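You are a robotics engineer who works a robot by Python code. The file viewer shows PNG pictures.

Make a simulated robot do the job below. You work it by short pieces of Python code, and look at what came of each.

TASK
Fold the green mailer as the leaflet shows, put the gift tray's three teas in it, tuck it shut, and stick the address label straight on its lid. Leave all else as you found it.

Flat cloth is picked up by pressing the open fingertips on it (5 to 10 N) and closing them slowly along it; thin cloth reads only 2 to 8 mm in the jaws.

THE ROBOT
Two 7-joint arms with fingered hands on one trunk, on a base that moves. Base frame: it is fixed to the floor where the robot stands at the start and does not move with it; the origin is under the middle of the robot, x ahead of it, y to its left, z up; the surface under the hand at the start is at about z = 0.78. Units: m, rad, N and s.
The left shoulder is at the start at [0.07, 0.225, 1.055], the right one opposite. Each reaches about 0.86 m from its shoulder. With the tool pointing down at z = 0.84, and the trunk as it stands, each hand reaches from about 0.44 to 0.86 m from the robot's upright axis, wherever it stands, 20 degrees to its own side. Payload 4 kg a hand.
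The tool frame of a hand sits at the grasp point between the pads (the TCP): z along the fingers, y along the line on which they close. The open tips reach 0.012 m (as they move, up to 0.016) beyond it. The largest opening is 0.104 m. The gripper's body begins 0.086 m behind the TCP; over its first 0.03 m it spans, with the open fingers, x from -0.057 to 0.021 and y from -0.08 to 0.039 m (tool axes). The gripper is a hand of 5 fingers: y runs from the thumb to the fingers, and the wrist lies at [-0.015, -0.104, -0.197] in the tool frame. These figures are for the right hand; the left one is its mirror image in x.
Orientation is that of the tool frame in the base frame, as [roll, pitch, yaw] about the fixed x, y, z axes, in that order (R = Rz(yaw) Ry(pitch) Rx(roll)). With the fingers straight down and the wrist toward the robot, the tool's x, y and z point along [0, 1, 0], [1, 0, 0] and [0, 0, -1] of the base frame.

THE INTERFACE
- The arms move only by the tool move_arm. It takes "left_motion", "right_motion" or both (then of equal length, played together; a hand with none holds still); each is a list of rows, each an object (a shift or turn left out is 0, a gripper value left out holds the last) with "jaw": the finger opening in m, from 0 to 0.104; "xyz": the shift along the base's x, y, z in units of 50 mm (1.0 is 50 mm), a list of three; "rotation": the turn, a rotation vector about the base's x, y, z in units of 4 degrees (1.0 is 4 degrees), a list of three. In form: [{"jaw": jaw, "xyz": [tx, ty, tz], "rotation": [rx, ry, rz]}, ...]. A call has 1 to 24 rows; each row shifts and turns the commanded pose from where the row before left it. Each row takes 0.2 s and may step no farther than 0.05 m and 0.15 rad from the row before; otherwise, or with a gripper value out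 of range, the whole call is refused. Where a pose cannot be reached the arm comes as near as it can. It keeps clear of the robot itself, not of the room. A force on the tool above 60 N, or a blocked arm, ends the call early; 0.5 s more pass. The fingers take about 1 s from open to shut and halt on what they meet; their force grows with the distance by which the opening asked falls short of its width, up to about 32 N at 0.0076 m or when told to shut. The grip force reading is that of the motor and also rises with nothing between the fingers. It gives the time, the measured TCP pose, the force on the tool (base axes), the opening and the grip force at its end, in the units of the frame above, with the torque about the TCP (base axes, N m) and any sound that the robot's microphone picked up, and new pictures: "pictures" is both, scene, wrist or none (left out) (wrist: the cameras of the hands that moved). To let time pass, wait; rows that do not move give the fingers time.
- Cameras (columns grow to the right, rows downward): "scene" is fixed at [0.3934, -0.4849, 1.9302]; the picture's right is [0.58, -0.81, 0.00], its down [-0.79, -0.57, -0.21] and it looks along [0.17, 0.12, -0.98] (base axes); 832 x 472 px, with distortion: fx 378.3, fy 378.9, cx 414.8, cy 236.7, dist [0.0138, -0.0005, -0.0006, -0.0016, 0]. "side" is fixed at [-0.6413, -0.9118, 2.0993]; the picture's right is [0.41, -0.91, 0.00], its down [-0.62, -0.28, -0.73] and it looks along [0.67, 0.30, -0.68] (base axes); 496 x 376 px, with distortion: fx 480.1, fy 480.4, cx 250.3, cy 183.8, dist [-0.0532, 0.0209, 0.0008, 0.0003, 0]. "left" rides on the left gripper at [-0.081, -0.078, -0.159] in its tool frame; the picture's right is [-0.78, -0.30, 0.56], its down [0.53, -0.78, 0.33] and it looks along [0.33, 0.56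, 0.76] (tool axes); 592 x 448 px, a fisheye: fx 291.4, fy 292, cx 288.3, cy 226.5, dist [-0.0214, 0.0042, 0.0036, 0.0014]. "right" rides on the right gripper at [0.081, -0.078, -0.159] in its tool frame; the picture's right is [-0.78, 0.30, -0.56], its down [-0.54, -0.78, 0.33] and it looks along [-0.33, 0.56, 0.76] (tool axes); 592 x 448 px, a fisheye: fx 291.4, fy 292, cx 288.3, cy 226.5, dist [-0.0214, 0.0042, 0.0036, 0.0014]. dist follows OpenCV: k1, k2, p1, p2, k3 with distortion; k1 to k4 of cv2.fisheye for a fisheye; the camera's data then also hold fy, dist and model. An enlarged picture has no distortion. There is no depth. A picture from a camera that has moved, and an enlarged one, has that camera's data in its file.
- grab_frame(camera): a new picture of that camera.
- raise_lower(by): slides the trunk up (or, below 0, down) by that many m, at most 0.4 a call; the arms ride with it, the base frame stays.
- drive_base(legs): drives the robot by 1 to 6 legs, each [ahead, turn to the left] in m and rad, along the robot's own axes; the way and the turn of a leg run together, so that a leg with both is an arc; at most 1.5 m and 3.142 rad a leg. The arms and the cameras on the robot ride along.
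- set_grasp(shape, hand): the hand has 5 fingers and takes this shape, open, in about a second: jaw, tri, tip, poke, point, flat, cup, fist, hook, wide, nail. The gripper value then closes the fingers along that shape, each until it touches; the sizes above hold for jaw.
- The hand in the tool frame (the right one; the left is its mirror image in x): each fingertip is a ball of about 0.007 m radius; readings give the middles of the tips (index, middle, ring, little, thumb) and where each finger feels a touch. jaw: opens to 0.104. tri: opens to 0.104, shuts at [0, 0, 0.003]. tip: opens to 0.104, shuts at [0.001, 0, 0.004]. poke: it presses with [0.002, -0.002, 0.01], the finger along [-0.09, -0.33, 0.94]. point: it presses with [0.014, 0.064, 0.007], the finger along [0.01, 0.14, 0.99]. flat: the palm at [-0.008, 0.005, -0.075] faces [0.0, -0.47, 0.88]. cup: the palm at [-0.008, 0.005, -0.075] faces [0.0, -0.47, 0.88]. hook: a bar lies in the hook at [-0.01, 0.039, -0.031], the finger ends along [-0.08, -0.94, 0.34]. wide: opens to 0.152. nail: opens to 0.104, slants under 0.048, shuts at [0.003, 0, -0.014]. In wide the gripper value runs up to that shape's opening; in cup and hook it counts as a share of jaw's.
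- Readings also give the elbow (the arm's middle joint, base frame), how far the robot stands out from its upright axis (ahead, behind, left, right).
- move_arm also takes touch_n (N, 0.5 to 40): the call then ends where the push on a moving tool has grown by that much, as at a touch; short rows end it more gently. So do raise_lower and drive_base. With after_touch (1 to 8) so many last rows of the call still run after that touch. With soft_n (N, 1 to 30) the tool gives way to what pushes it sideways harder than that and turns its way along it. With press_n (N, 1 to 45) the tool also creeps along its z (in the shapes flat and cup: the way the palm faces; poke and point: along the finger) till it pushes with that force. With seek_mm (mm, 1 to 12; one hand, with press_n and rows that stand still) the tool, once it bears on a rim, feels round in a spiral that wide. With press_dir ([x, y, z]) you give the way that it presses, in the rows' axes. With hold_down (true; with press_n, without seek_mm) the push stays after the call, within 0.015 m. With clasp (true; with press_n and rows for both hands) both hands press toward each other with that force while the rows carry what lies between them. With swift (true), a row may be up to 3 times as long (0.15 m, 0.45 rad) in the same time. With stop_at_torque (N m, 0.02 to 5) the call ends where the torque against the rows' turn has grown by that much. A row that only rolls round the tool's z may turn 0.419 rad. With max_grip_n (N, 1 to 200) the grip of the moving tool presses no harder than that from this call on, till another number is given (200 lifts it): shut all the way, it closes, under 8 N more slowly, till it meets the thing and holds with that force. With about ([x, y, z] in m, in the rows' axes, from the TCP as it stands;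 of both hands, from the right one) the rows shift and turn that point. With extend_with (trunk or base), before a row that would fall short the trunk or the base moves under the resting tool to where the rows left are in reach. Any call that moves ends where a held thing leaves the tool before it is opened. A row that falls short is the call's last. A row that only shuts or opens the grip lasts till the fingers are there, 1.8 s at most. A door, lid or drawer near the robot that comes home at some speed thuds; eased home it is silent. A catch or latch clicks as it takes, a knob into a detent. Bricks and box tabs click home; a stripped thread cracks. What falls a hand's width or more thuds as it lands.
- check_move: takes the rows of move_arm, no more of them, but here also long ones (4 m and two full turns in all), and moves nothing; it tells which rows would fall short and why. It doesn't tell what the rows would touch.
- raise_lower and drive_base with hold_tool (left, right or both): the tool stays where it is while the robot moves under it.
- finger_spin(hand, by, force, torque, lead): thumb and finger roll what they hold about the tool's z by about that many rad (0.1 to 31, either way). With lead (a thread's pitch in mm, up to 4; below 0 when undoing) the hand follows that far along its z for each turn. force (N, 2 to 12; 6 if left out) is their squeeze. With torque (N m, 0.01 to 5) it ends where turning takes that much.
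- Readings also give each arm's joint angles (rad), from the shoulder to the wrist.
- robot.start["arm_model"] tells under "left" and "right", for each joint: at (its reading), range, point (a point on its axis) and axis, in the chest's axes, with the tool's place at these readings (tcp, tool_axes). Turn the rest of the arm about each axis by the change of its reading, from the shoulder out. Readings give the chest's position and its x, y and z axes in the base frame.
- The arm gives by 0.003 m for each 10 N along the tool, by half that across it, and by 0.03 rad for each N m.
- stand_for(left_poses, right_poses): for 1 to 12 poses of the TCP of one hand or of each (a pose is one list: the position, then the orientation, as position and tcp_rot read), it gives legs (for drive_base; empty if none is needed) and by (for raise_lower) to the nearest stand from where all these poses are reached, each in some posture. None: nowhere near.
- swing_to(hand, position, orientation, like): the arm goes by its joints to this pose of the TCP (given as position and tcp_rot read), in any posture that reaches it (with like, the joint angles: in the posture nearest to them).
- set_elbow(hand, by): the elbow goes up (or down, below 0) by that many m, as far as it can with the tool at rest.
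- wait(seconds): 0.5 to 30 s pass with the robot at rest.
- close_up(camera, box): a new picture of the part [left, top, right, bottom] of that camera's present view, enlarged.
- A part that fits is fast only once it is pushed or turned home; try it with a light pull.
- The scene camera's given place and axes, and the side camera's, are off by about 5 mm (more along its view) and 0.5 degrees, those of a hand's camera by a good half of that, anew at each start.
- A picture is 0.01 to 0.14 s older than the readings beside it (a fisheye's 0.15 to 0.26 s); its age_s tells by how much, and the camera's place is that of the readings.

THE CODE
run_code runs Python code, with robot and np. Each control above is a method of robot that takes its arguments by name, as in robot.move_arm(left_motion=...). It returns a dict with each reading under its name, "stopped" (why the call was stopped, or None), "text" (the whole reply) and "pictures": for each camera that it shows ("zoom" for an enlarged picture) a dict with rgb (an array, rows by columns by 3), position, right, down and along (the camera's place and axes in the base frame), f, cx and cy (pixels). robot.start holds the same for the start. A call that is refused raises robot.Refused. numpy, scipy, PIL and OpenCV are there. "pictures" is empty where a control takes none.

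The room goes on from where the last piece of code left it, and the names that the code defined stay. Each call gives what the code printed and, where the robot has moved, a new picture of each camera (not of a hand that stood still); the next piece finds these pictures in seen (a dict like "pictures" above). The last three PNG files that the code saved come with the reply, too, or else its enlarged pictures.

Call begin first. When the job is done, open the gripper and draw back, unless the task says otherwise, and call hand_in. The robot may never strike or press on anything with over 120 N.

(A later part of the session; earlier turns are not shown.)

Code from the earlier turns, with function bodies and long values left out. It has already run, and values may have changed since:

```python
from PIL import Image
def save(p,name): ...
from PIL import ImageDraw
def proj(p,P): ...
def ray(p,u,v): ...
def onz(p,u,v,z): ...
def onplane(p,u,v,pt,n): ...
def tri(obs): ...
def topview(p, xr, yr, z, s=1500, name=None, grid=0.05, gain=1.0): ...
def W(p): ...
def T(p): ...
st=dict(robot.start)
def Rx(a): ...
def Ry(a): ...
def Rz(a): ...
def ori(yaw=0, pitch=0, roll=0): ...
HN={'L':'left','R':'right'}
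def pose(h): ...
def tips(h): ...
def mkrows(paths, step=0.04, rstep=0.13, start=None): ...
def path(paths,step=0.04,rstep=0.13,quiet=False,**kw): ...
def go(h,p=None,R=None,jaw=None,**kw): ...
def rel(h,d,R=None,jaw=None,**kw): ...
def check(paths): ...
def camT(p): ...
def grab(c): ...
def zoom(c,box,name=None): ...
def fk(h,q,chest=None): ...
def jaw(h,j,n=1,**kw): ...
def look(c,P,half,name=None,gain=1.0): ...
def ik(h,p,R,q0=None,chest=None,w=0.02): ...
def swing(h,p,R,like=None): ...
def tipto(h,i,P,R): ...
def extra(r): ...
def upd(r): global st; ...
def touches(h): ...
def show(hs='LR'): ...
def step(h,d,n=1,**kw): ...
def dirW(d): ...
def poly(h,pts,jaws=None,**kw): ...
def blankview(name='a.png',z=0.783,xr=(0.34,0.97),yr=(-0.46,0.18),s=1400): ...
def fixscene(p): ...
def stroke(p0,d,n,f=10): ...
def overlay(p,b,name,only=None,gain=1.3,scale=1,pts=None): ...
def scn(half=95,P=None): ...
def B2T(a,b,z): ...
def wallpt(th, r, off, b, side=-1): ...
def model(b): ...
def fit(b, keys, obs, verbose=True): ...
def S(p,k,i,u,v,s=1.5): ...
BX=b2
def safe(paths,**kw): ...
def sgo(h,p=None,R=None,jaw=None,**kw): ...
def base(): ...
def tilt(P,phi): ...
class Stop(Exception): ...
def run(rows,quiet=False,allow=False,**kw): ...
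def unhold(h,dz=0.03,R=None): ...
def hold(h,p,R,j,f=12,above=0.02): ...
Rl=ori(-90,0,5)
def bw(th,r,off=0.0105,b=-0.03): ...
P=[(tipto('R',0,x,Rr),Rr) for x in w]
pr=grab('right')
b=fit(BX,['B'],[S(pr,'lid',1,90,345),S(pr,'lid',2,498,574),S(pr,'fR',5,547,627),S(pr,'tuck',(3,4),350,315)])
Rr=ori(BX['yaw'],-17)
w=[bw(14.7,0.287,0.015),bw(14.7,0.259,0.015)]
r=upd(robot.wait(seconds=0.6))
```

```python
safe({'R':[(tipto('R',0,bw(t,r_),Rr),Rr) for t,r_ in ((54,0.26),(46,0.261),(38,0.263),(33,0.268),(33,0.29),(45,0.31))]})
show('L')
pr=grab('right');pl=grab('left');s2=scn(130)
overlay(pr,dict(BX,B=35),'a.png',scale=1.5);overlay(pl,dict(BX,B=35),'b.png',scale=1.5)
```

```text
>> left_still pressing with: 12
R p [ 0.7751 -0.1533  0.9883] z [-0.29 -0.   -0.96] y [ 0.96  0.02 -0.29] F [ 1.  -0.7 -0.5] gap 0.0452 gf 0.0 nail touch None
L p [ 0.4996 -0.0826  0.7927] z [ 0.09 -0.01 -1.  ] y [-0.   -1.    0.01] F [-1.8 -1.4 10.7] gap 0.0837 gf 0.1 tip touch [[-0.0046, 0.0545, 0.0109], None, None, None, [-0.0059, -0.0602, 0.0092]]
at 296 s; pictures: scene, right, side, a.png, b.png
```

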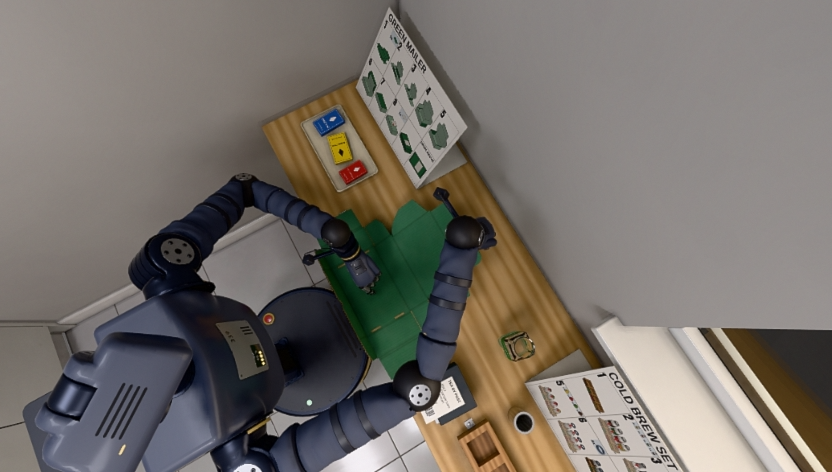

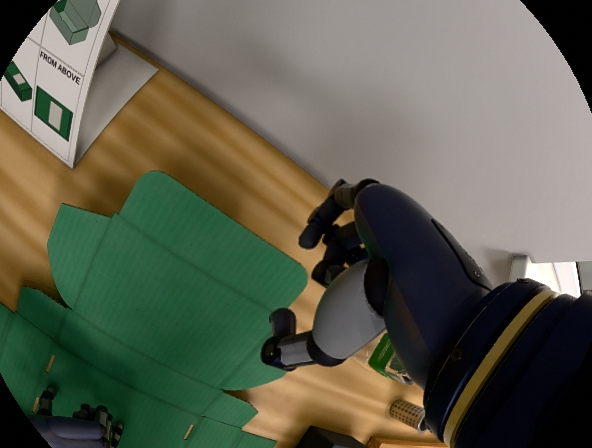

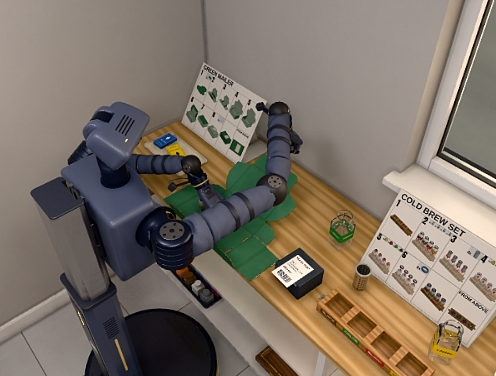

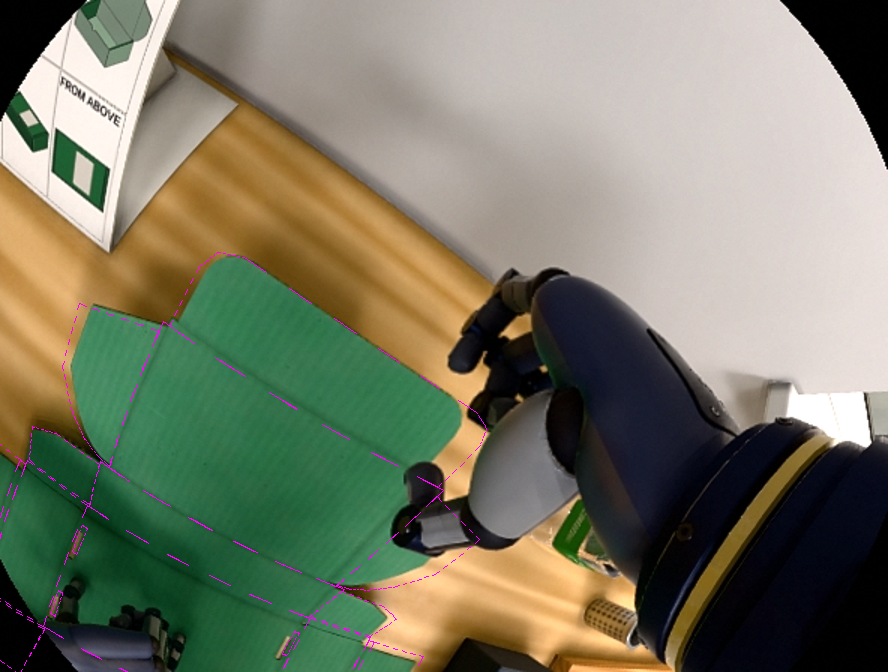

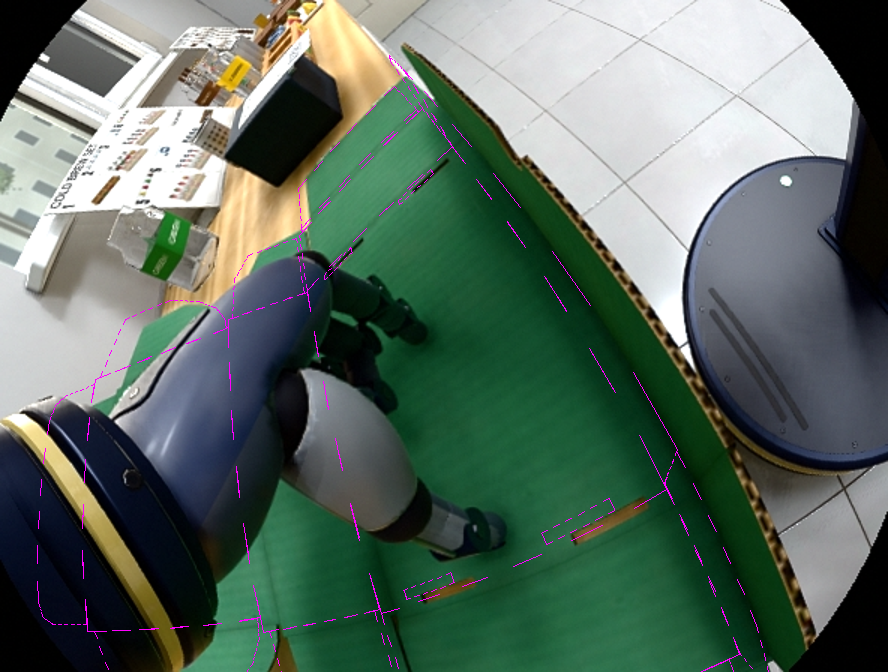

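```python
BX=fit(BX,['u','v','yaw'],[S(pl,'slFL','c',610,520),S(pl,'slBL','c',449,590),S(pl,'slFR','c',432,175),S(pl,'slBR','c',345,257),S(pr,'slBR','c',283,648),S(pr,'slBL','c',75,543)])
BX=fit(dict(BX,B=33),['B'],[S(pr,'lid',1,172,320),S(pr,'fL',5,93,305),S(pr,'tuck',(3,4),350,327),S(pr,'fL',4,70,368)])
BX=fit(BX,['F'],[S(pl,'F',1,727,443),S(pl,'F',(1,2),524,163)])
upd(robot.set_grasp(shape='jaw',hand='right'));print(st['right_fingertips'])
Rr=ori(BX['yaw'],-20)
def edgeR(th,pitch,depth=0.025,b=-0.02,r=0.273,gapy=0.0):
    # pose of the right hand with the tuck flap's top edge against the finger shafts, depth above the tips
    R=ori(BX['yaw'],pitch);E=bw(th,r,0.003,b)
    return (E-R@np.array([-0.005,0.050-gapy,0.003-depth]),R)
B=BX['B']
P=[edgeR(B,-20,-0.02,gapy=0.012),edgeR(B,-20,0.022,gapy=0.012)]
Q=[edgeR(t,pp) for t,pp in ((38,-20),(46,-20),(54,-18),(62,-16),(70,-14),(78,-12),(86,-10),(94,-10))]
check({'R':P+Q})
safe({'R':P})
overlay(grab('right'),BX,'a.png',scale=1.5)
```

```text
{'u': 0.4931, 'v': -0.1229, 'yaw': 0.5} res [ 2.2 -0.7  0.7  0.9 -0.8  0.7  3.4  1.  -0.5 -1.2  0.6 -1.9 -2.1 -0.6
  1.3 -3.2  0.4  1.8]
{'B': 26.7} res [ 1.5  1.5  0.3  0.7  2.4  0.9 -0.2  1.3  2.8  0.7]
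{'F': 76.8} res [ 0.2 -0.3  0.   0.2]
[[0.0066, 0.0545, 0.0034], [-0.0111, 0.0551, 0.0039], [-0.0284, 0.0495, 0.0013], [-0.0415, 0.0481, -0.0151], [0.0008, -0.0571, 0.0013]]
CHECK every row is in reach
right fingertips at the last pose, as now bent (base frame): [[0.444, -0.354, 1.028], [0.44, -0.37, 1.028], [0.431, -0.384, 1.031], [0.426, -0.398, 1.05], [0.341, -0.312, 1.05]]
  >> left_still pressing with: 12
R p [ 0.7702 -0.1365  0.8975] z [-0.34 -0.   -0.94] y [ 0.94  0.01 -0.34] F [ 0.2 -0.2  0.8] gap 0.0971 gf 0.1 jaw touch None
at 301 s; pictures: scene, right, side, a.png
```

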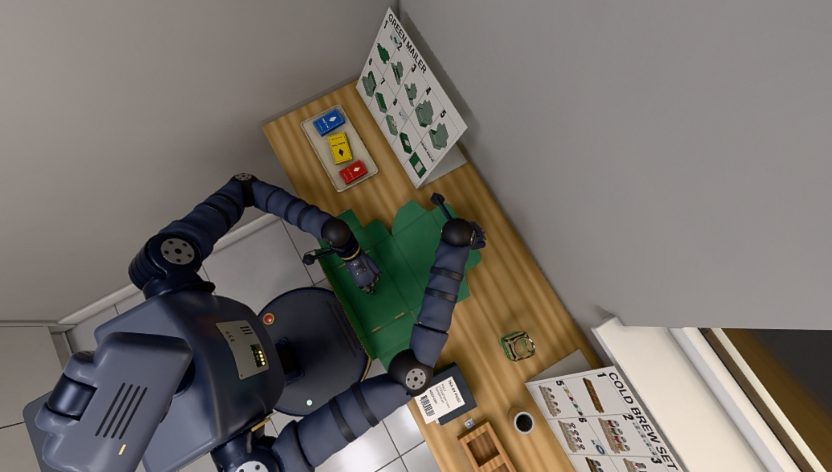

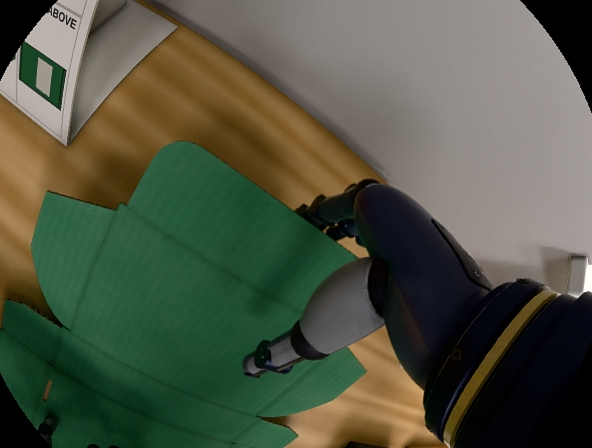

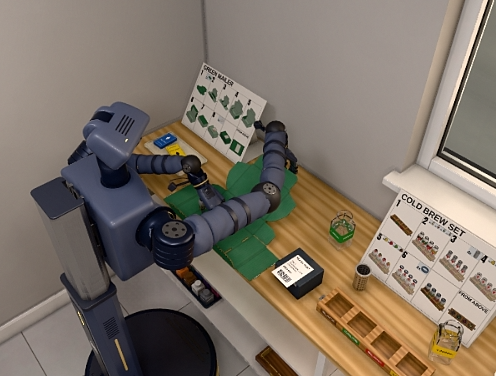

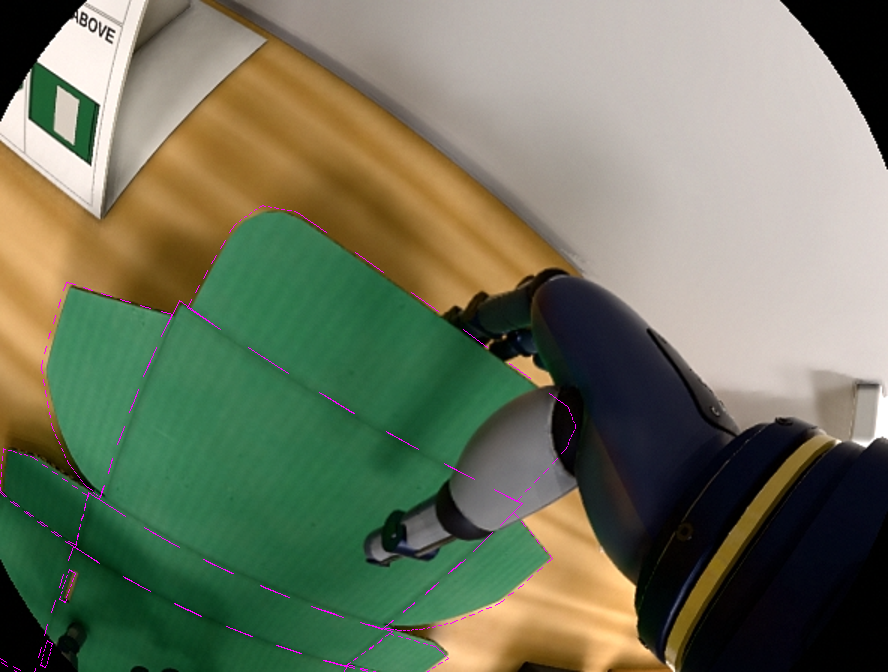

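```python
safe({'R':[edgeR(28,-20),edgeR(33,-20)]+Q[:3]})
safe({'R':Q[3:]})
r=upd(robot.wait(seconds=0.6));print(np.round(T(r['right_mean force']),2),touches('R'))
pr=grab('right');pl=grab('left')
overlay(pr,dict(BX,B=87,lid=10),'a.png',scale=1.5);overlay(pl,dict(BX,B=87,lid=10),'b.png',scale=1.5)
```

```text
>> left_still pressing with: 12
R p [ 0.6799 -0.1356  0.9974] z [-0.31 -0.   -0.95] y [ 0.95  0.   -0.31] F [-0.5  0.5 -0.2] gap 0.0979 gf 0.0 jaw touch [[0.0075, 0.0428, -0.0201], None, None, None, None]
  >> left_still pressing with: 12
R p [ 0.4985 -0.1383  1.0406] z [-0.17 -0.01 -0.98] y [ 0.98  0.01 -0.17] F [ 1.5 -1.3  0. ] gap 0.0949 gf 0.0 jaw touch [[0.0054, 0.044, 0.0071], None, None, None, None]
[ 0.92 -0.58  0.38] [[0.0055, 0.0448, 0.0075], None, None, None, None]
at 308 s; pictures: scene, right, side, a.png, b.png
```

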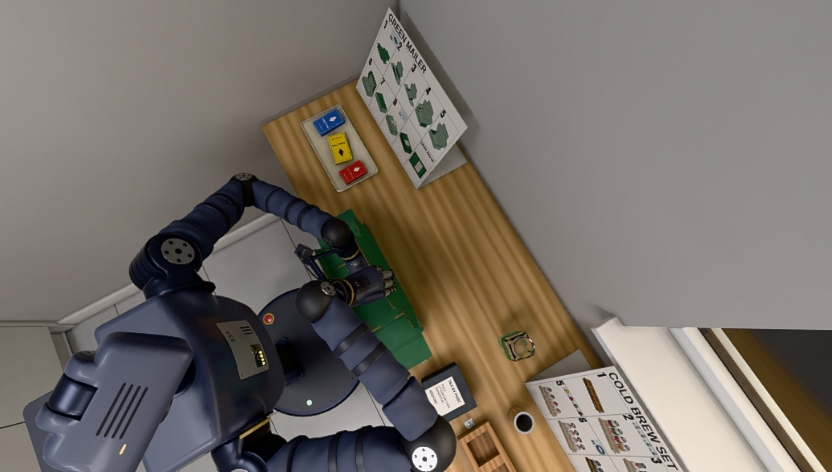

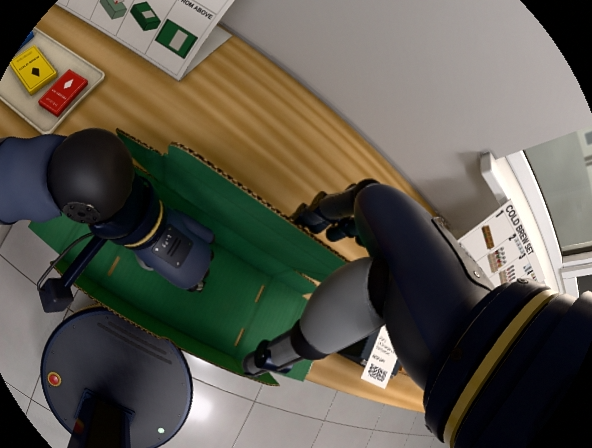

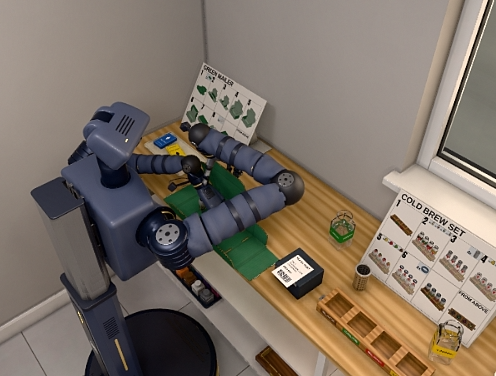

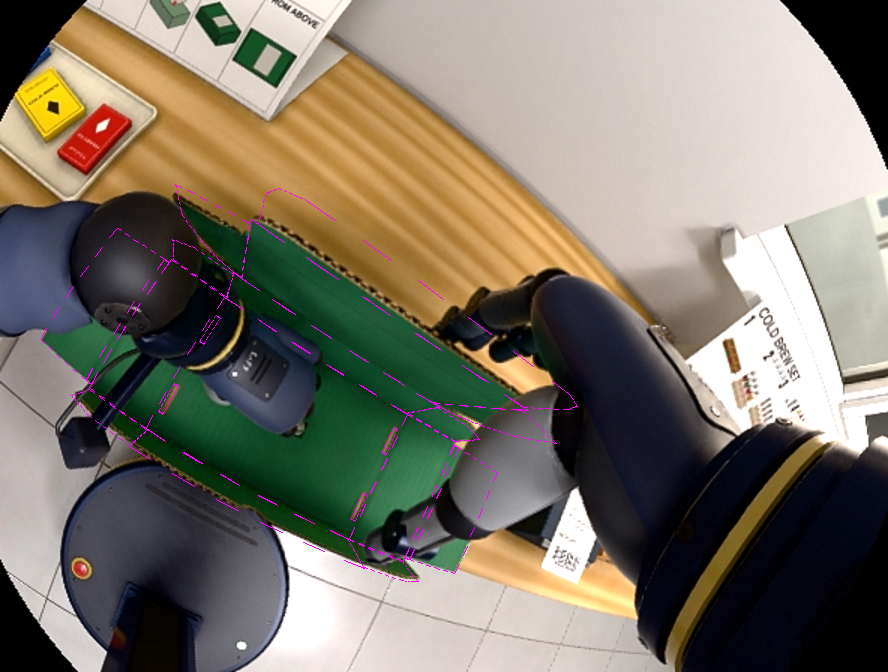

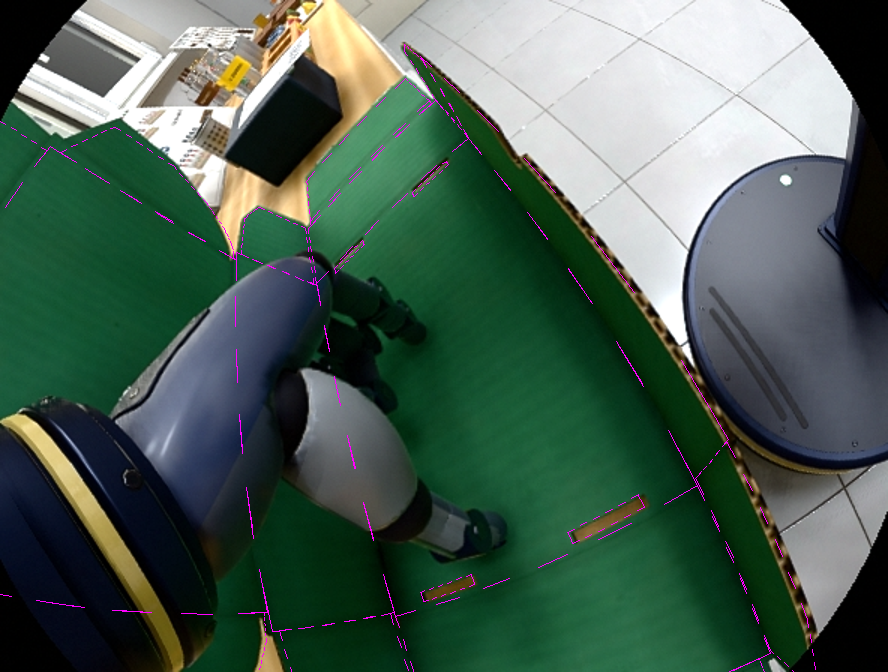

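```python
safe({'R':[edgeR(t,pp,0.03) for t,pp in ((86,-10),(78,-12),(70,-14),(62,-16),(54,-18),(48,-18))]})
def handspheres(h,p,R,tp=None):
    sx=1 if h=='R' else -1
    tp=np.array(st[HN[h]+'_fingertips'] if tp is None else tp,float).copy();tp[:,0]*=sx
    Sp=[]
    def seg(a,b,r0,r1,n,nm):
        for t in np.linspace(0,1,n):Sp.append((np.array(a)*(1-t)+np.array(b)*t,r0*(1-t)+r1*t,nm))
    mcp=[(0.011,0.026,-0.068),(-0.009,0.028,-0.066),(-0.028,0.026,-0.068),(-0.045,0.02,-0.074)]
    for i in range(4):
        a=np.array(mcp[i]);t=tp[i];Lf=[0.084,0.09,0.084,0.072][i];d=np.linalg.norm(t-a)
        bul=np.sqrt(max(Lf**2-d**2,0))*0.40;e=(t-a)/d;n=np.array([0,e[2],-e[1]]);n/=np.linalg.norm(n)
        m1=a+(t-a)*0.35+n*bul;m2=a+(t-a)*0.8+n*bul*0.75
        seg(a,m1,0.01,0.008,4,'f%d'%i);seg(m1,m2,0.008,0.0075,3,'f%d'%i);seg(m2,t,0.0075,0.007,3,'tip%d'%i)
        seg(a,(-0.015+(a[0]+0.015)*0.6,-0.04,-0.12),0.012,0.02,6,'palm')
    a=np.array((0.005,-0.035,-0.105));t=tp[4];d=np.linalg.norm(t-a);e=(t-a)/d;n=-np.array([0,e[2],-e[1]]);n/=np.linalg.norm(n)
    bul=np.sqrt(max(0.118**2-d**2,0))*0.38;m1=a+(t-a)*0.45+n*bul;m2=a+(t-a)*0.85+n*bul*0.8
    seg(a,m1,0.018,0.013,5,'thumb');seg(m1,m2,0.009,0.008,4,'thumb');seg(m2,t,0.008,0.007,3,'tip4')
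    seg((-0.015,-0.058,-0.138),(-0.015,-0.104,-0.197),0.036,0.042,4,'wrist')
    seg((0.02,-0.075,-0.16),(0.081,-0.082,-0.168),0.008,0.008,5,'cam');Sp.append((np.array((0.083,-0.083,-0.168)),0.024,'cam'))
    C=np.array([s[0] for s in Sp]);C[:,0]*=sx
    return p+C@R.T,np.array([s[1] for s in Sp]),[s[2] for s in Sp]
def polydist(C,poly_):
    n=np.cross(poly_[1]-poly_[0],poly_[2]-poly_[0]);n/=np.linalg.norm(n)
    d=(C-poly_[0])@n;Q=C-np.outer(d,n);ins=np.ones(len(C),bool);best=np.full(len(C),9.)
    cen=poly_.mean(0)
    for i in range(len(poly_)):
        a,b=poly_[i],poly_[(i+1)%len(poly_)];e=b-a;m=np.cross(n,e)
        if m@(cen-a)<0:m=-m
        ins&=((Q-a)@m>=0)
        t=np.clip((C-a)@e/(e@e),0,1);best=np.minimum(best,np.linalg.norm(C-a-np.outer(t,e),axis=1))
    return np.where(ins,np.abs(d),best)
def clear(h,p,R,b,skip=(),tp=None,lim=0.015):
    C,r,nm=handspheres(h,p,R,tp);out=[]
    for k,poly_ in model(b).items():
        if k in skip or k.startswith('sl'):continue
        d=polydist(C,poly_)-r;i=d.argmin()
        if d[i]<lim:out.append((k,nm[i],round(float(d[i])*1000)))
    return out
def handgap(pl,Rl,pr,Rr,tl=None,tr=None):
    A,ra,na=handspheres('L',pl,Rl,tl);B_,rb,nb=handspheres('R',pr,Rr,tr)
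    D=np.linalg.norm(A[:,None]-B_[None],axis=2)-ra[:,None]-rb[None];i,j=np.unravel_index(D.argmin(),D.shape)
    return na[i],nb[j],round(float(D[i,j])*1000)
def drawhand(p,h,name,gain=1.3,scale=1.5):
    I=Image.fromarray(np.clip(p['rgb'].astype(float)*gain,0,255).astype(np.uint8));I=I.resize((int(I.width*scale),int(I.height*scale)),Image.BICUBIC);d=ImageDraw.Draw(I)
    C,r,nm=handspheres(h,*pose(h))
    for c,rr in zip(C,r):
        q=proj(p,c)[0]*scale;s=p['f']*rr/np.linalg.norm(c-p['position'])*scale
        d.ellipse([q[0]-s,q[1]-s,q[0]+s,q[1]+s],outline=(255,255,0))
    I.save(name)
drawhand(look('side',pose('L')[0]+[0,0,0.1],60),'L','a.png')
drawhand(look('scene',pose('L')[0]+[0,0,0.1],70),'L','b.png',scale=1)
for Rl_ in [ori(-30,0,-25),ori(-45,0,-20),ori(-20,0,-30)]:
    p=B2T(-0.005,0.21,0.793)
    print([clear('L',p,Rl_,dict(BX,B=t,lid=12),skip=('sL','tL','iL'),lim=0.025) for t in (90,105,120,135)])
```

```text
>> left_still pressing with: 12
R p [ 0.6956 -0.1352  0.9741] z [-0.32 -0.   -0.95] y [ 0.95  0.01 -0.32] F [-1.1 -0.4  0.5] gap 0.0956 gf 0.0 jaw touch None
[[('eBL', 'f0', 25)], [('eBL', 'f0', 16)], [('eBL', 'f0', 6)], [('eBL', 'f0', 1)]]
[[], [('eBL', 'f0', 21)], [('eBL', 'f0', 9)], [('eBL', 'f0', -3)]]
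[[('eBL', 'f0', 24)], [('eBL', 'f0', 18)], [('eBL', 'f0', 12)], [('eBL', 'f0', 7)]]
at 313 s; pictures: scene, right, side, a.png, b.png
```

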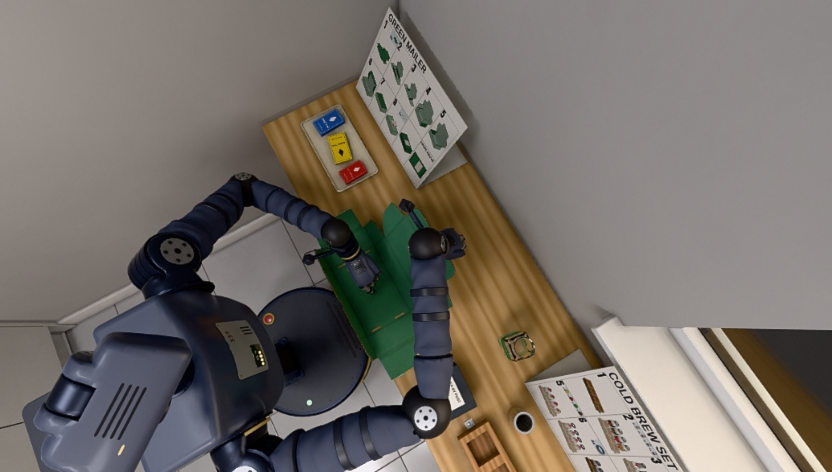

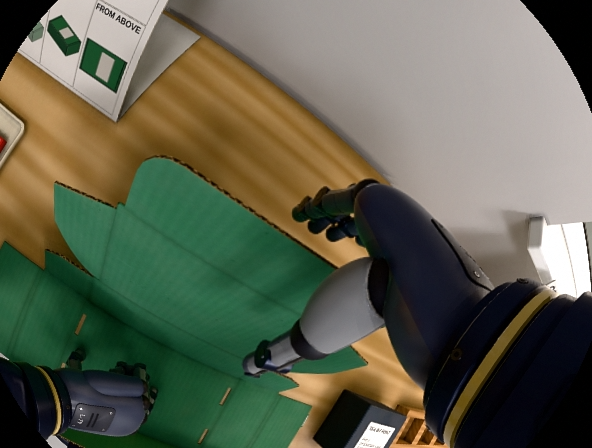

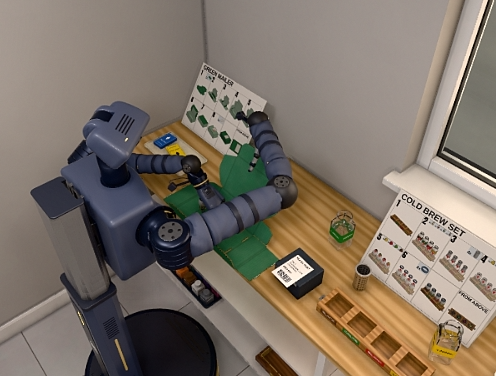

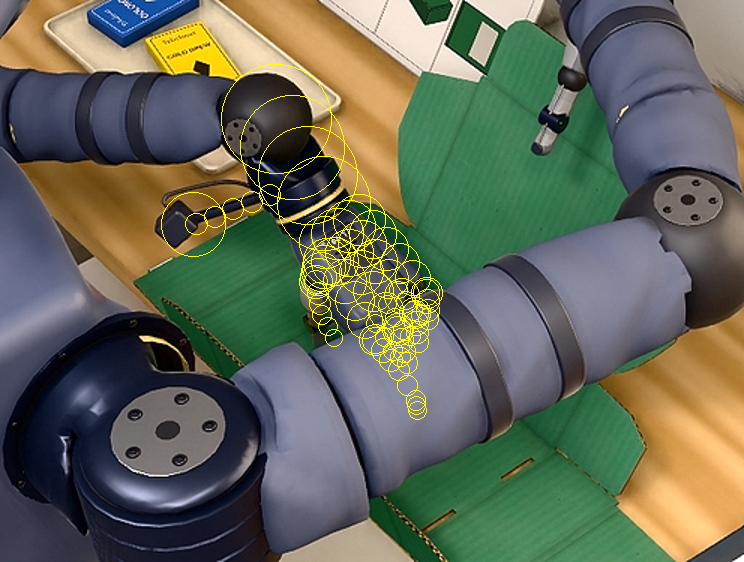

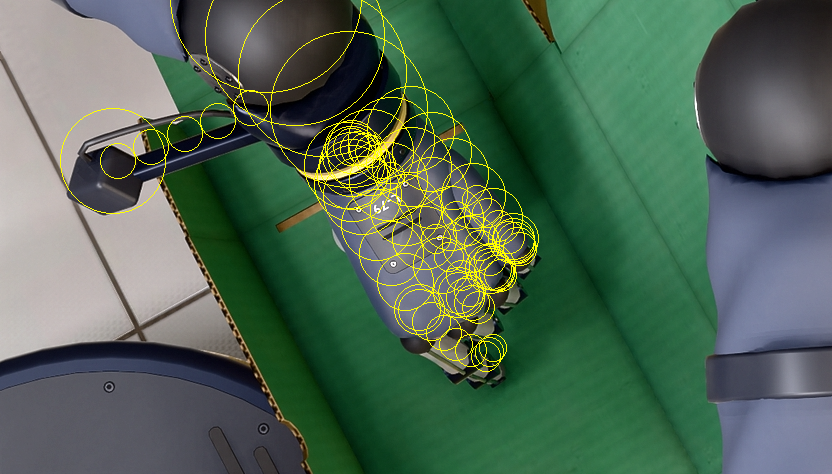

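```python
def handspheres(h,p,R,tp=None):
    sx=1 if h=='R' else -1
    tp=np.array(st[HN[h]+'_fingertips'] if tp is None else tp,float).copy();tp[:,0]*=sx
    Sp=[]
    def seg(a,b,r0,r1,n,nm):
        for t in np.linspace(0,1,n):Sp.append((np.array(a)*(1-t)+np.array(b)*t,r0*(1-t)+r1*t,nm))
    mcp=[(0.010,0.034,-0.071),(-0.009,0.036,-0.068),(-0.028,0.034,-0.071),(-0.046,0.027,-0.078)]
    for i in range(4):
        a=np.array(mcp[i]);t=tp[i];Lf=[0.081,0.087,0.081,0.068][i];d=np.linalg.norm(t-a)
        bul=np.sqrt(max(Lf**2-d**2,0))*0.42;e=(t-a)/d;n=np.array([0,e[2],-e[1]]);n/=np.linalg.norm(n)
        m1=a+(t-a)*0.35+n*bul;m2=a+(t-a)*0.8+n*bul*0.75
        seg(a,m1,0.01,0.008,4,'f%d'%i);seg(m1,m2,0.008,0.0075,3,'f%d'%i);seg(m2,t,0.0075,0.007,3,'tip%d'%i)
        seg(a,(-0.015+(a[0]+0.015)*0.5,-0.035,-0.12),0.012,0.018,6,'palm')
    a=np.array((0.005,-0.03,-0.105));t=tp[4];d=np.linalg.norm(t-a);e=(t-a)/d;n=-np.array([0,e[2],-e[1]]);n/=np.linalg.norm(n)
    bul=np.sqrt(max(0.116**2-d**2,0))*0.38;m1=a+(t-a)*0.45+n*bul;m2=a+(t-a)*0.85+n*bul*0.8
    seg(a,m1,0.018,0.013,5,'thumb');seg(m1,m2,0.009,0.008,4,'thumb');seg(m2,t,0.008,0.007,3,'tip4')
    seg((-0.015,-0.052,-0.135),(-0.015,-0.104,-0.197),0.031,0.036,4,'wrist')
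    seg((0.02,-0.075,-0.16),(0.081,-0.082,-0.168),0.008,0.008,5,'cam');Sp.append((np.array((0.086,-0.083,-0.168)),0.02,'cam'))
    C=np.array([s[0] for s in Sp]);C[:,0]*=sx
    return p+C@R.T,np.array([s[1] for s in Sp]),[s[2] for s in Sp]
Rl=ori(-20,0,-22);p=B2T(0.0,0.224,0.793)
print([clear('L',p,Rl,dict(BX,B=t,lid=12),skip=('sL','tL','iL'),lim=0.025) for t in (90,105,120,135)])
unhold('L',0.10)
safe({'L':[(B2T(0,0.22,0.90),Rl,0.085)]})
hold('L',p,Rl,0.085)
Q=[edgeR(t,pp,0.032,b=0.02) for t,pp in ((50,-18),(60,-16),(70,-14),(80,-12),(90,-10),(100,-10),(110,-12),(120,-16),(128,-20),(135,-24),(141,-27))]
check({'R':Q})
print([handgap(*pose('L'),*q) for q in Q])
pr=grab('right');pl=grab('left')
overlay(pr,dict(BX,B=52),'a.png',scale=1.5);overlay(pl,dict(BX,B=52),'b.png',scale=1.5)
```

```text
[[], [], [('eBL', 'f0', 21)], [('eBL', 'f0', 19)]]
L p [0.4931 0.096  0.9001] z [-0.13 -0.35 -0.93] y [ 0.94 -0.34 -0.01] F [-0.3  0.3  0.4] gap 0.084 gf 0.1 tip touch None
  >> stopped in row 7 (left hand): the force on the tool changed by as much as was asked; the commanded pose now lies on the row's line, as far along as the tool got
  >> left_still pressing with: 12
L p [0.4932 0.0999 0.7931] z [-0.13 -0.35 -0.93] y [ 0.94 -0.34 -0.  ] F [-0.8  1.3 13.3] gap 0.0852 gf 0.1 tip touch [[0.0052, 0.0552, 0.0091], None, None, None, [0.0052, -0.0569, 0.0097]]
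CHECK right hand would fall short: row 11 (row 11: the arm would meet the robot's body; short by 0.019 m and 0.035 rad; the last pose is in reach with the trunk moved by 0.05 m; with extend_with the robot looks for a place from which the rows are in reach)
right fingertips at the last pose, as now bent (base frame): [[0.278, -0.232, 0.926], [0.27, -0.248, 0.925], [0.265, -0.264, 0.928], [0.265, -0.281, 0.946], [0.181, -0.195, 0.98]]
[('palm', 'tip4', 242), ('palm', 'tip4', 243), ('cam', 'tip4', 232), ('cam', 'tip4', 212), ('cam', 'tip4', 198), ('cam', 'tip4', 192), ('cam', 'tip0', 190), ('cam', 'tip0', 179), ('cam', 'f0', 176), ('cam', 'palm', 176), ('cam', 'palm', 176)]
at 324 s; pictures: scene, left, side, a.png, b.png
```

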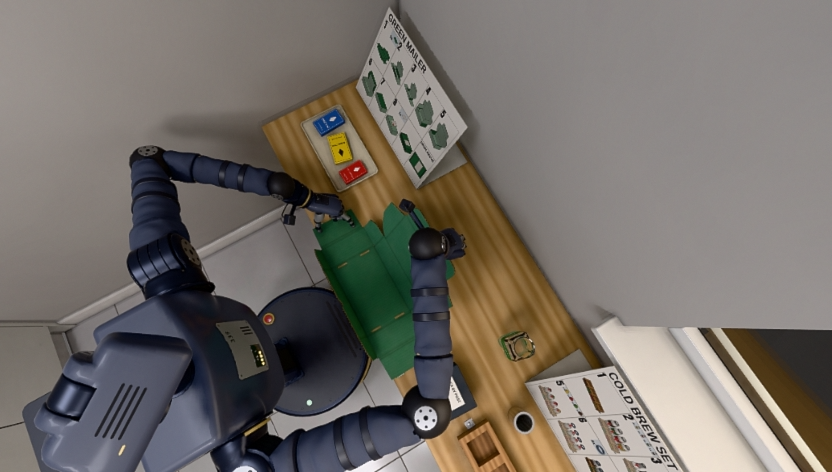

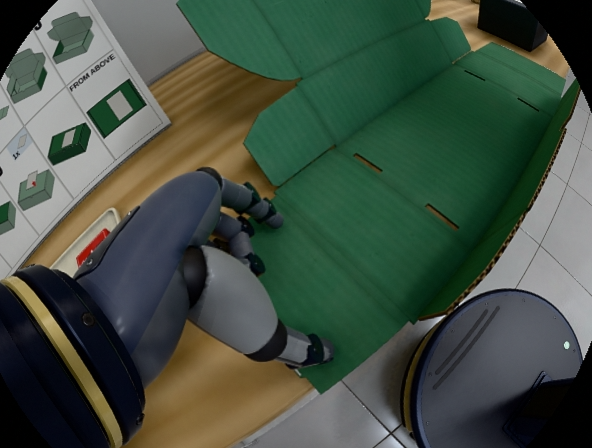

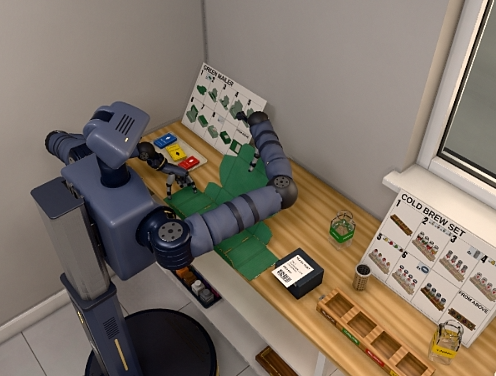

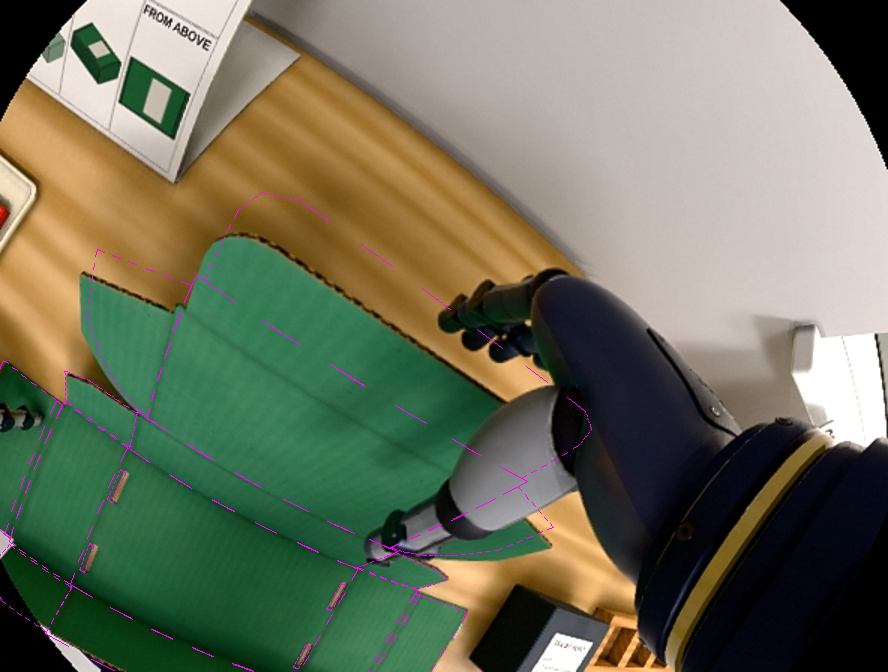

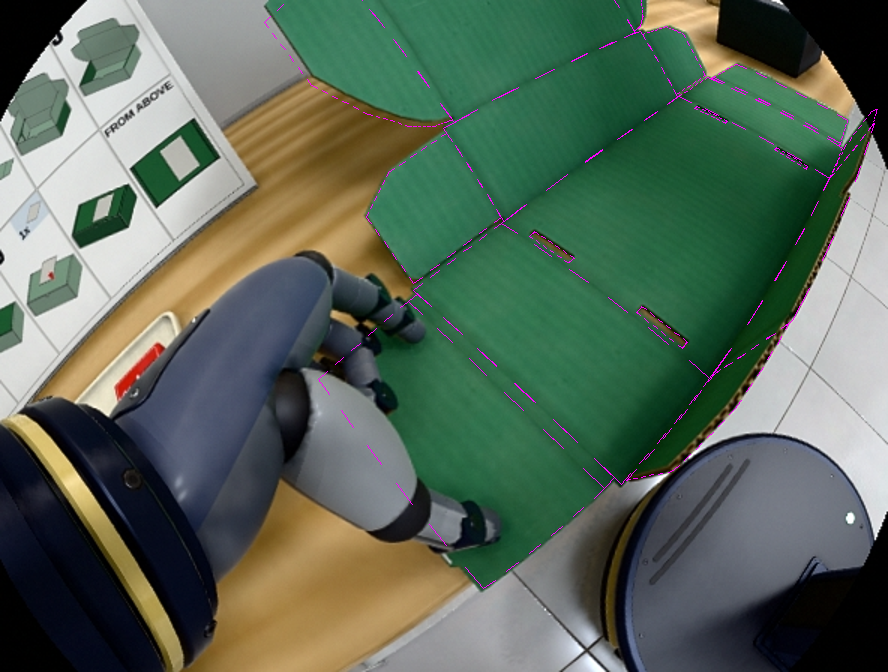

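```python
BX['B']=52;BX['lid']=5
unhold('L',0.012)
r=upd(robot.drive_base(legs=[[-0.055,0]],hold_tool='both'));extra(r);show();base()
hold('L',p,Rl,0.085,above=0.012)
Q=[edgeR(t,pp,0.034,b=0.02,r=0.272) for t,pp in ((52,-18),(60,-16),(70,-14),(80,-12),(90,-10),(100,-10),(110,-10),(120,-10),(128,-10),(135,-10),(141,-10))]
check({'R':Q})
safe({'R':Q[:8]})
r=upd(robot.wait(seconds=0.6));print(np.round(T(r['right_mean force']),2),touches('R'))
pr=grab('right');pl=grab('left')
overlay(pr,dict(BX,B=110,lid=15),'a.png',scale=1.5);overlay(pl,dict(BX,B=110,lid=15),'b.png',scale=1.5)
```

```text
>> stopped in row 1 (left hand): the held thing left the tool; the commanded pose is now the measured one
L p [0.4942 0.0997 0.8049] z [-0.13 -0.35 -0.93] y [ 0.94 -0.35 -0.  ] F [-0.4 -0.1  0.4] gap 0.0853 gf 0.1 tip touch None
R p [ 0.6977 -0.1371  0.9736] z [-0.31 -0.   -0.95] y [ 0.95  0.01 -0.31] F [-0.3 -0.1 -0.1] gap 0.0956 gf 0.1 jaw touch None
robot [ 0.053 -0.144] 1.2 chest z 1.15
  >> stopped in row 5 (left hand): the force on the tool changed by as much as was asked; the commanded pose now lies on the row's line, as far along as the tool got
  >> left_still pressing with: 12
L p [0.4919 0.1015 0.7943] z [-0.13 -0.35 -0.93] y [ 0.94 -0.35  0.  ] F [ 0.6  1.6 12.8] gap 0.0845 gf 0.1 tip touch [[0.0049, 0.0543, 0.0099], None, None, None, [0.0044, -0.0569, 0.0087]]
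CHECK every row is in reach
right fingertips at the last pose, as now bent (base frame): [[0.287, -0.238, 0.922], [0.28, -0.253, 0.921], [0.275, -0.269, 0.925], [0.27, -0.283, 0.944], [0.18, -0.195, 0.943]]
  >> left_still pressing with: 12
R p [ 0.3816 -0.101   0.9998] z [-0.17  0.   -0.99] y [ 0.99  0.01 -0.17] F [0.6 0.2 0.2] gap 0.0954 gf 0.1 jaw touch [[0.0052, 0.0464, 0.0099], None, None, None, None]
[ 0.66 -0.08  0.51] [[0.0047, 0.0457, 0.0107], None, None, None, None]
at 338 s; pictures: scene, right, side, a.png, b.png
```

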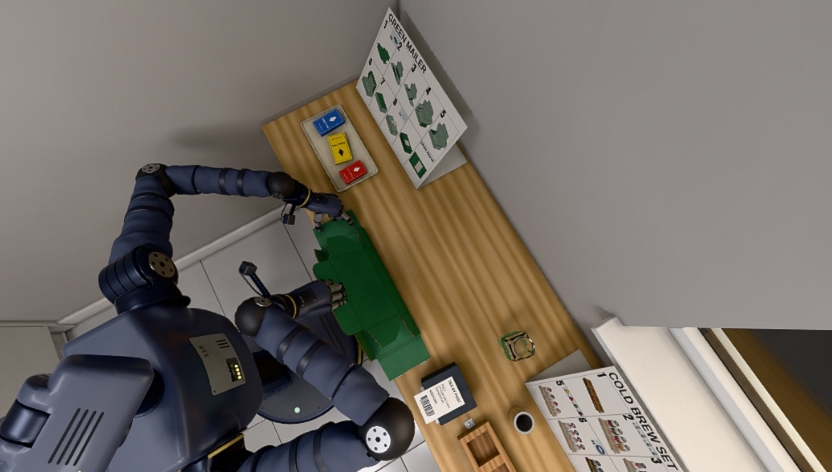

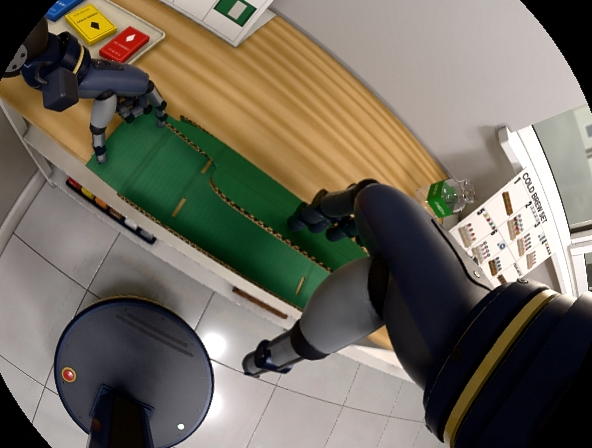

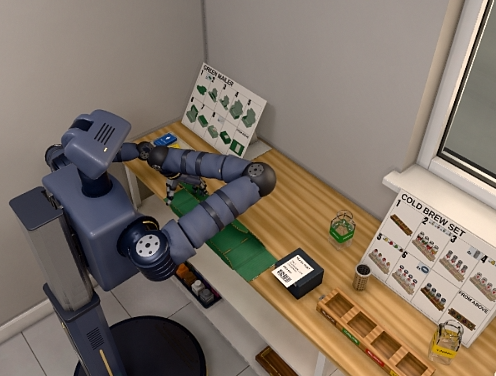

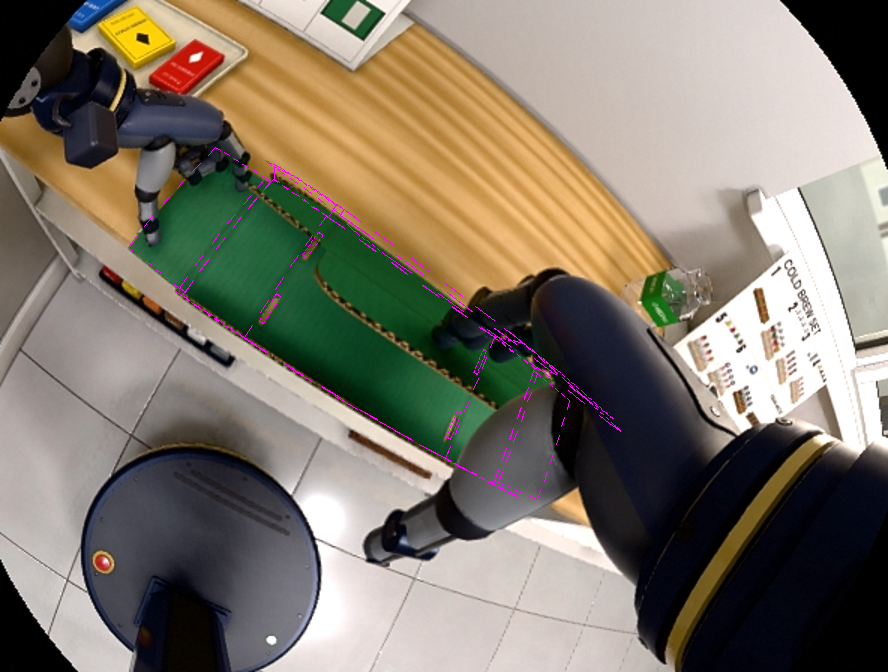

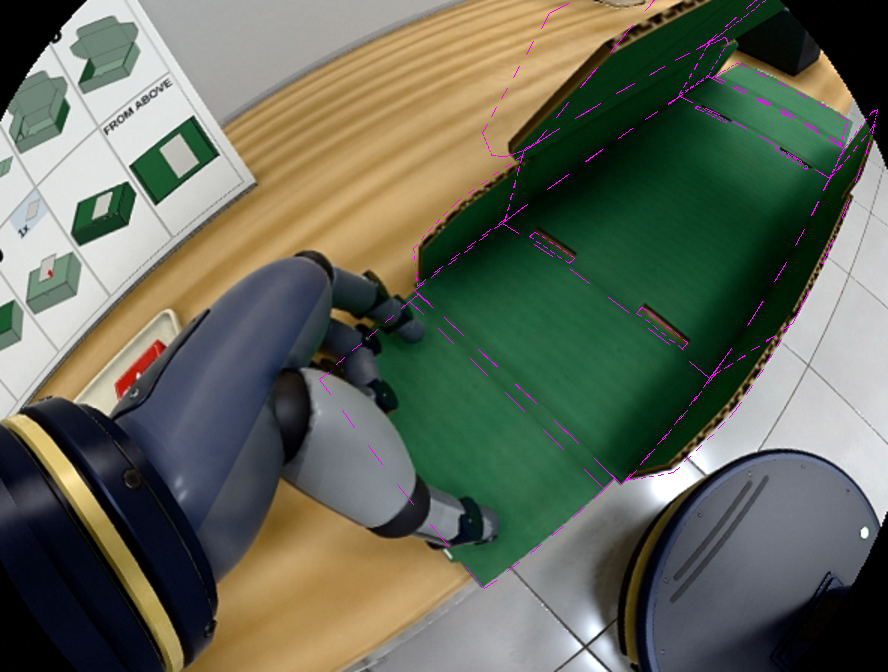

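```python
b=fit(dict(BX,B=110,lid=20),['B','lid'],[S(pl,'eBL',2,424,249),S(pl,'eBL',4,520,165),S(pl,'fL',4,612,45),S(pr,'lid',1,322,242),S(pr,'eBL',2,272,180)])
b=fit(b,['tuck'],[S(pr,'tuck',(3,4),400,343)])
overlay(pl,b,'b.png',scale=1.5);overlay(pr,b,'a.png',scale=1.5)
print(np.round(tips('R'),3))
```

```text
{'B': 117.4, 'lid': 10.1} res [ -1.5   2.9  -2.5  -5.3  -4.5  -1.2  18.1  27.3 -33.4   2.2   0.3   1.3
   3.4   5.7   3.3]
{'tuck': 9.3} res [-0.]
[[ 0.43  -0.096  0.987]
 [ 0.439 -0.111  0.986]
 [ 0.44  -0.129  0.99 ]
 [ 0.441 -0.144  1.009]
 [ 0.323 -0.101  1.008]]
at 338 s; pictures: b.png, a.png
```

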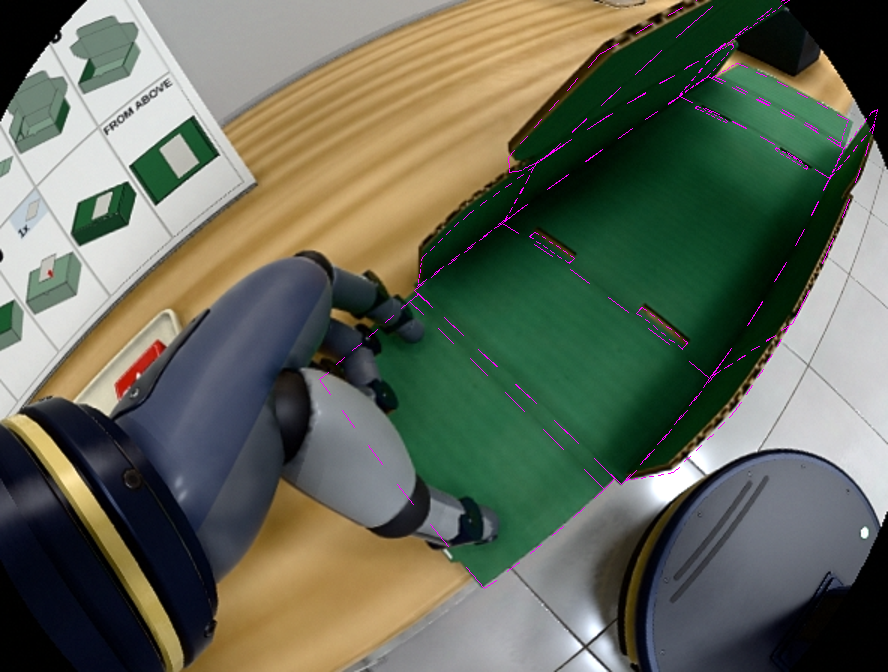

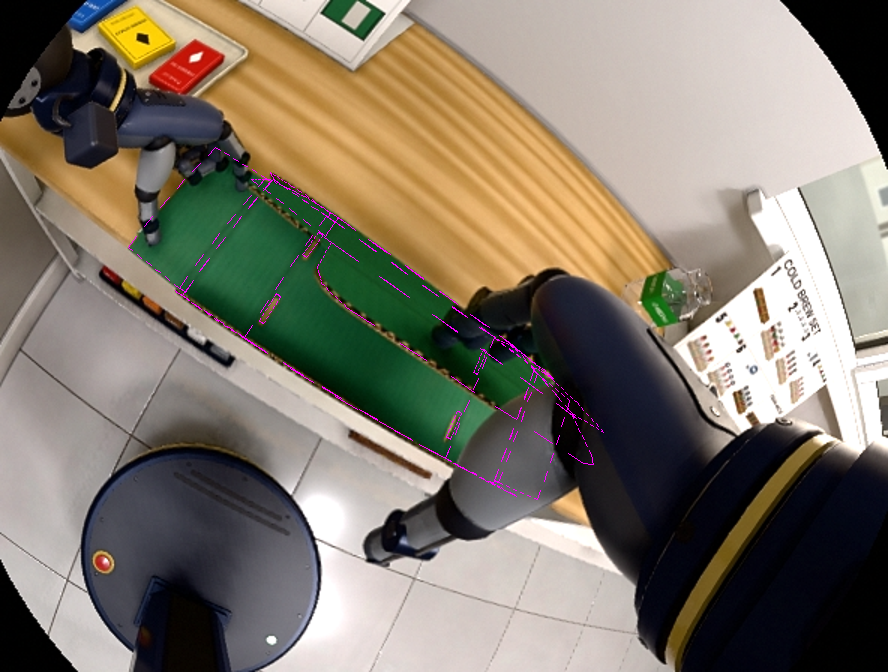

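```python
p0,R0_=pose('R');t0=tips('R')[0]
def backrot(dth):
    t=tilt(t0,-dth);return (p0+t-t0,R0_)
safe({'R':[backrot(d) for d in (6,12,18)]})
pl1=grab('left');overlay(pl1,dict(BX,B=135,lid=10),'a.png',scale=1.5)
safe({'R':[backrot(d) for d in (10,0,-10,-20,-30,-38,-44)]})
pr=grab('right');pl=grab('left')
overlay(pl,dict(BX,B=88,lid=5),'b.png',scale=1.5);overlay(pr,dict(BX,B=88,lid=5),'c.png',scale=1.5)
```

```text
>> left_still pressing with: 12
R p [ 0.3243 -0.1027  0.9466] z [-0.17  0.   -0.99] y [ 0.99  0.01 -0.17] F [ 0.6 -0.3  1.2] gap 0.0954 gf 0.0 jaw touch [[0.0052, 0.048, 0.0116], None, None, None, None]
  >> left_still pressing with: 12
R p [ 0.5621 -0.0975  1.0381] z [-0.18 -0.   -0.98] y [ 0.98  0.01 -0.18] F [-0.9  0.2 -0.3] gap 0.0973 gf 0.0 jaw touch None
at 346 s; pictures: scene, right, side, a.png, b.png, c.png
```

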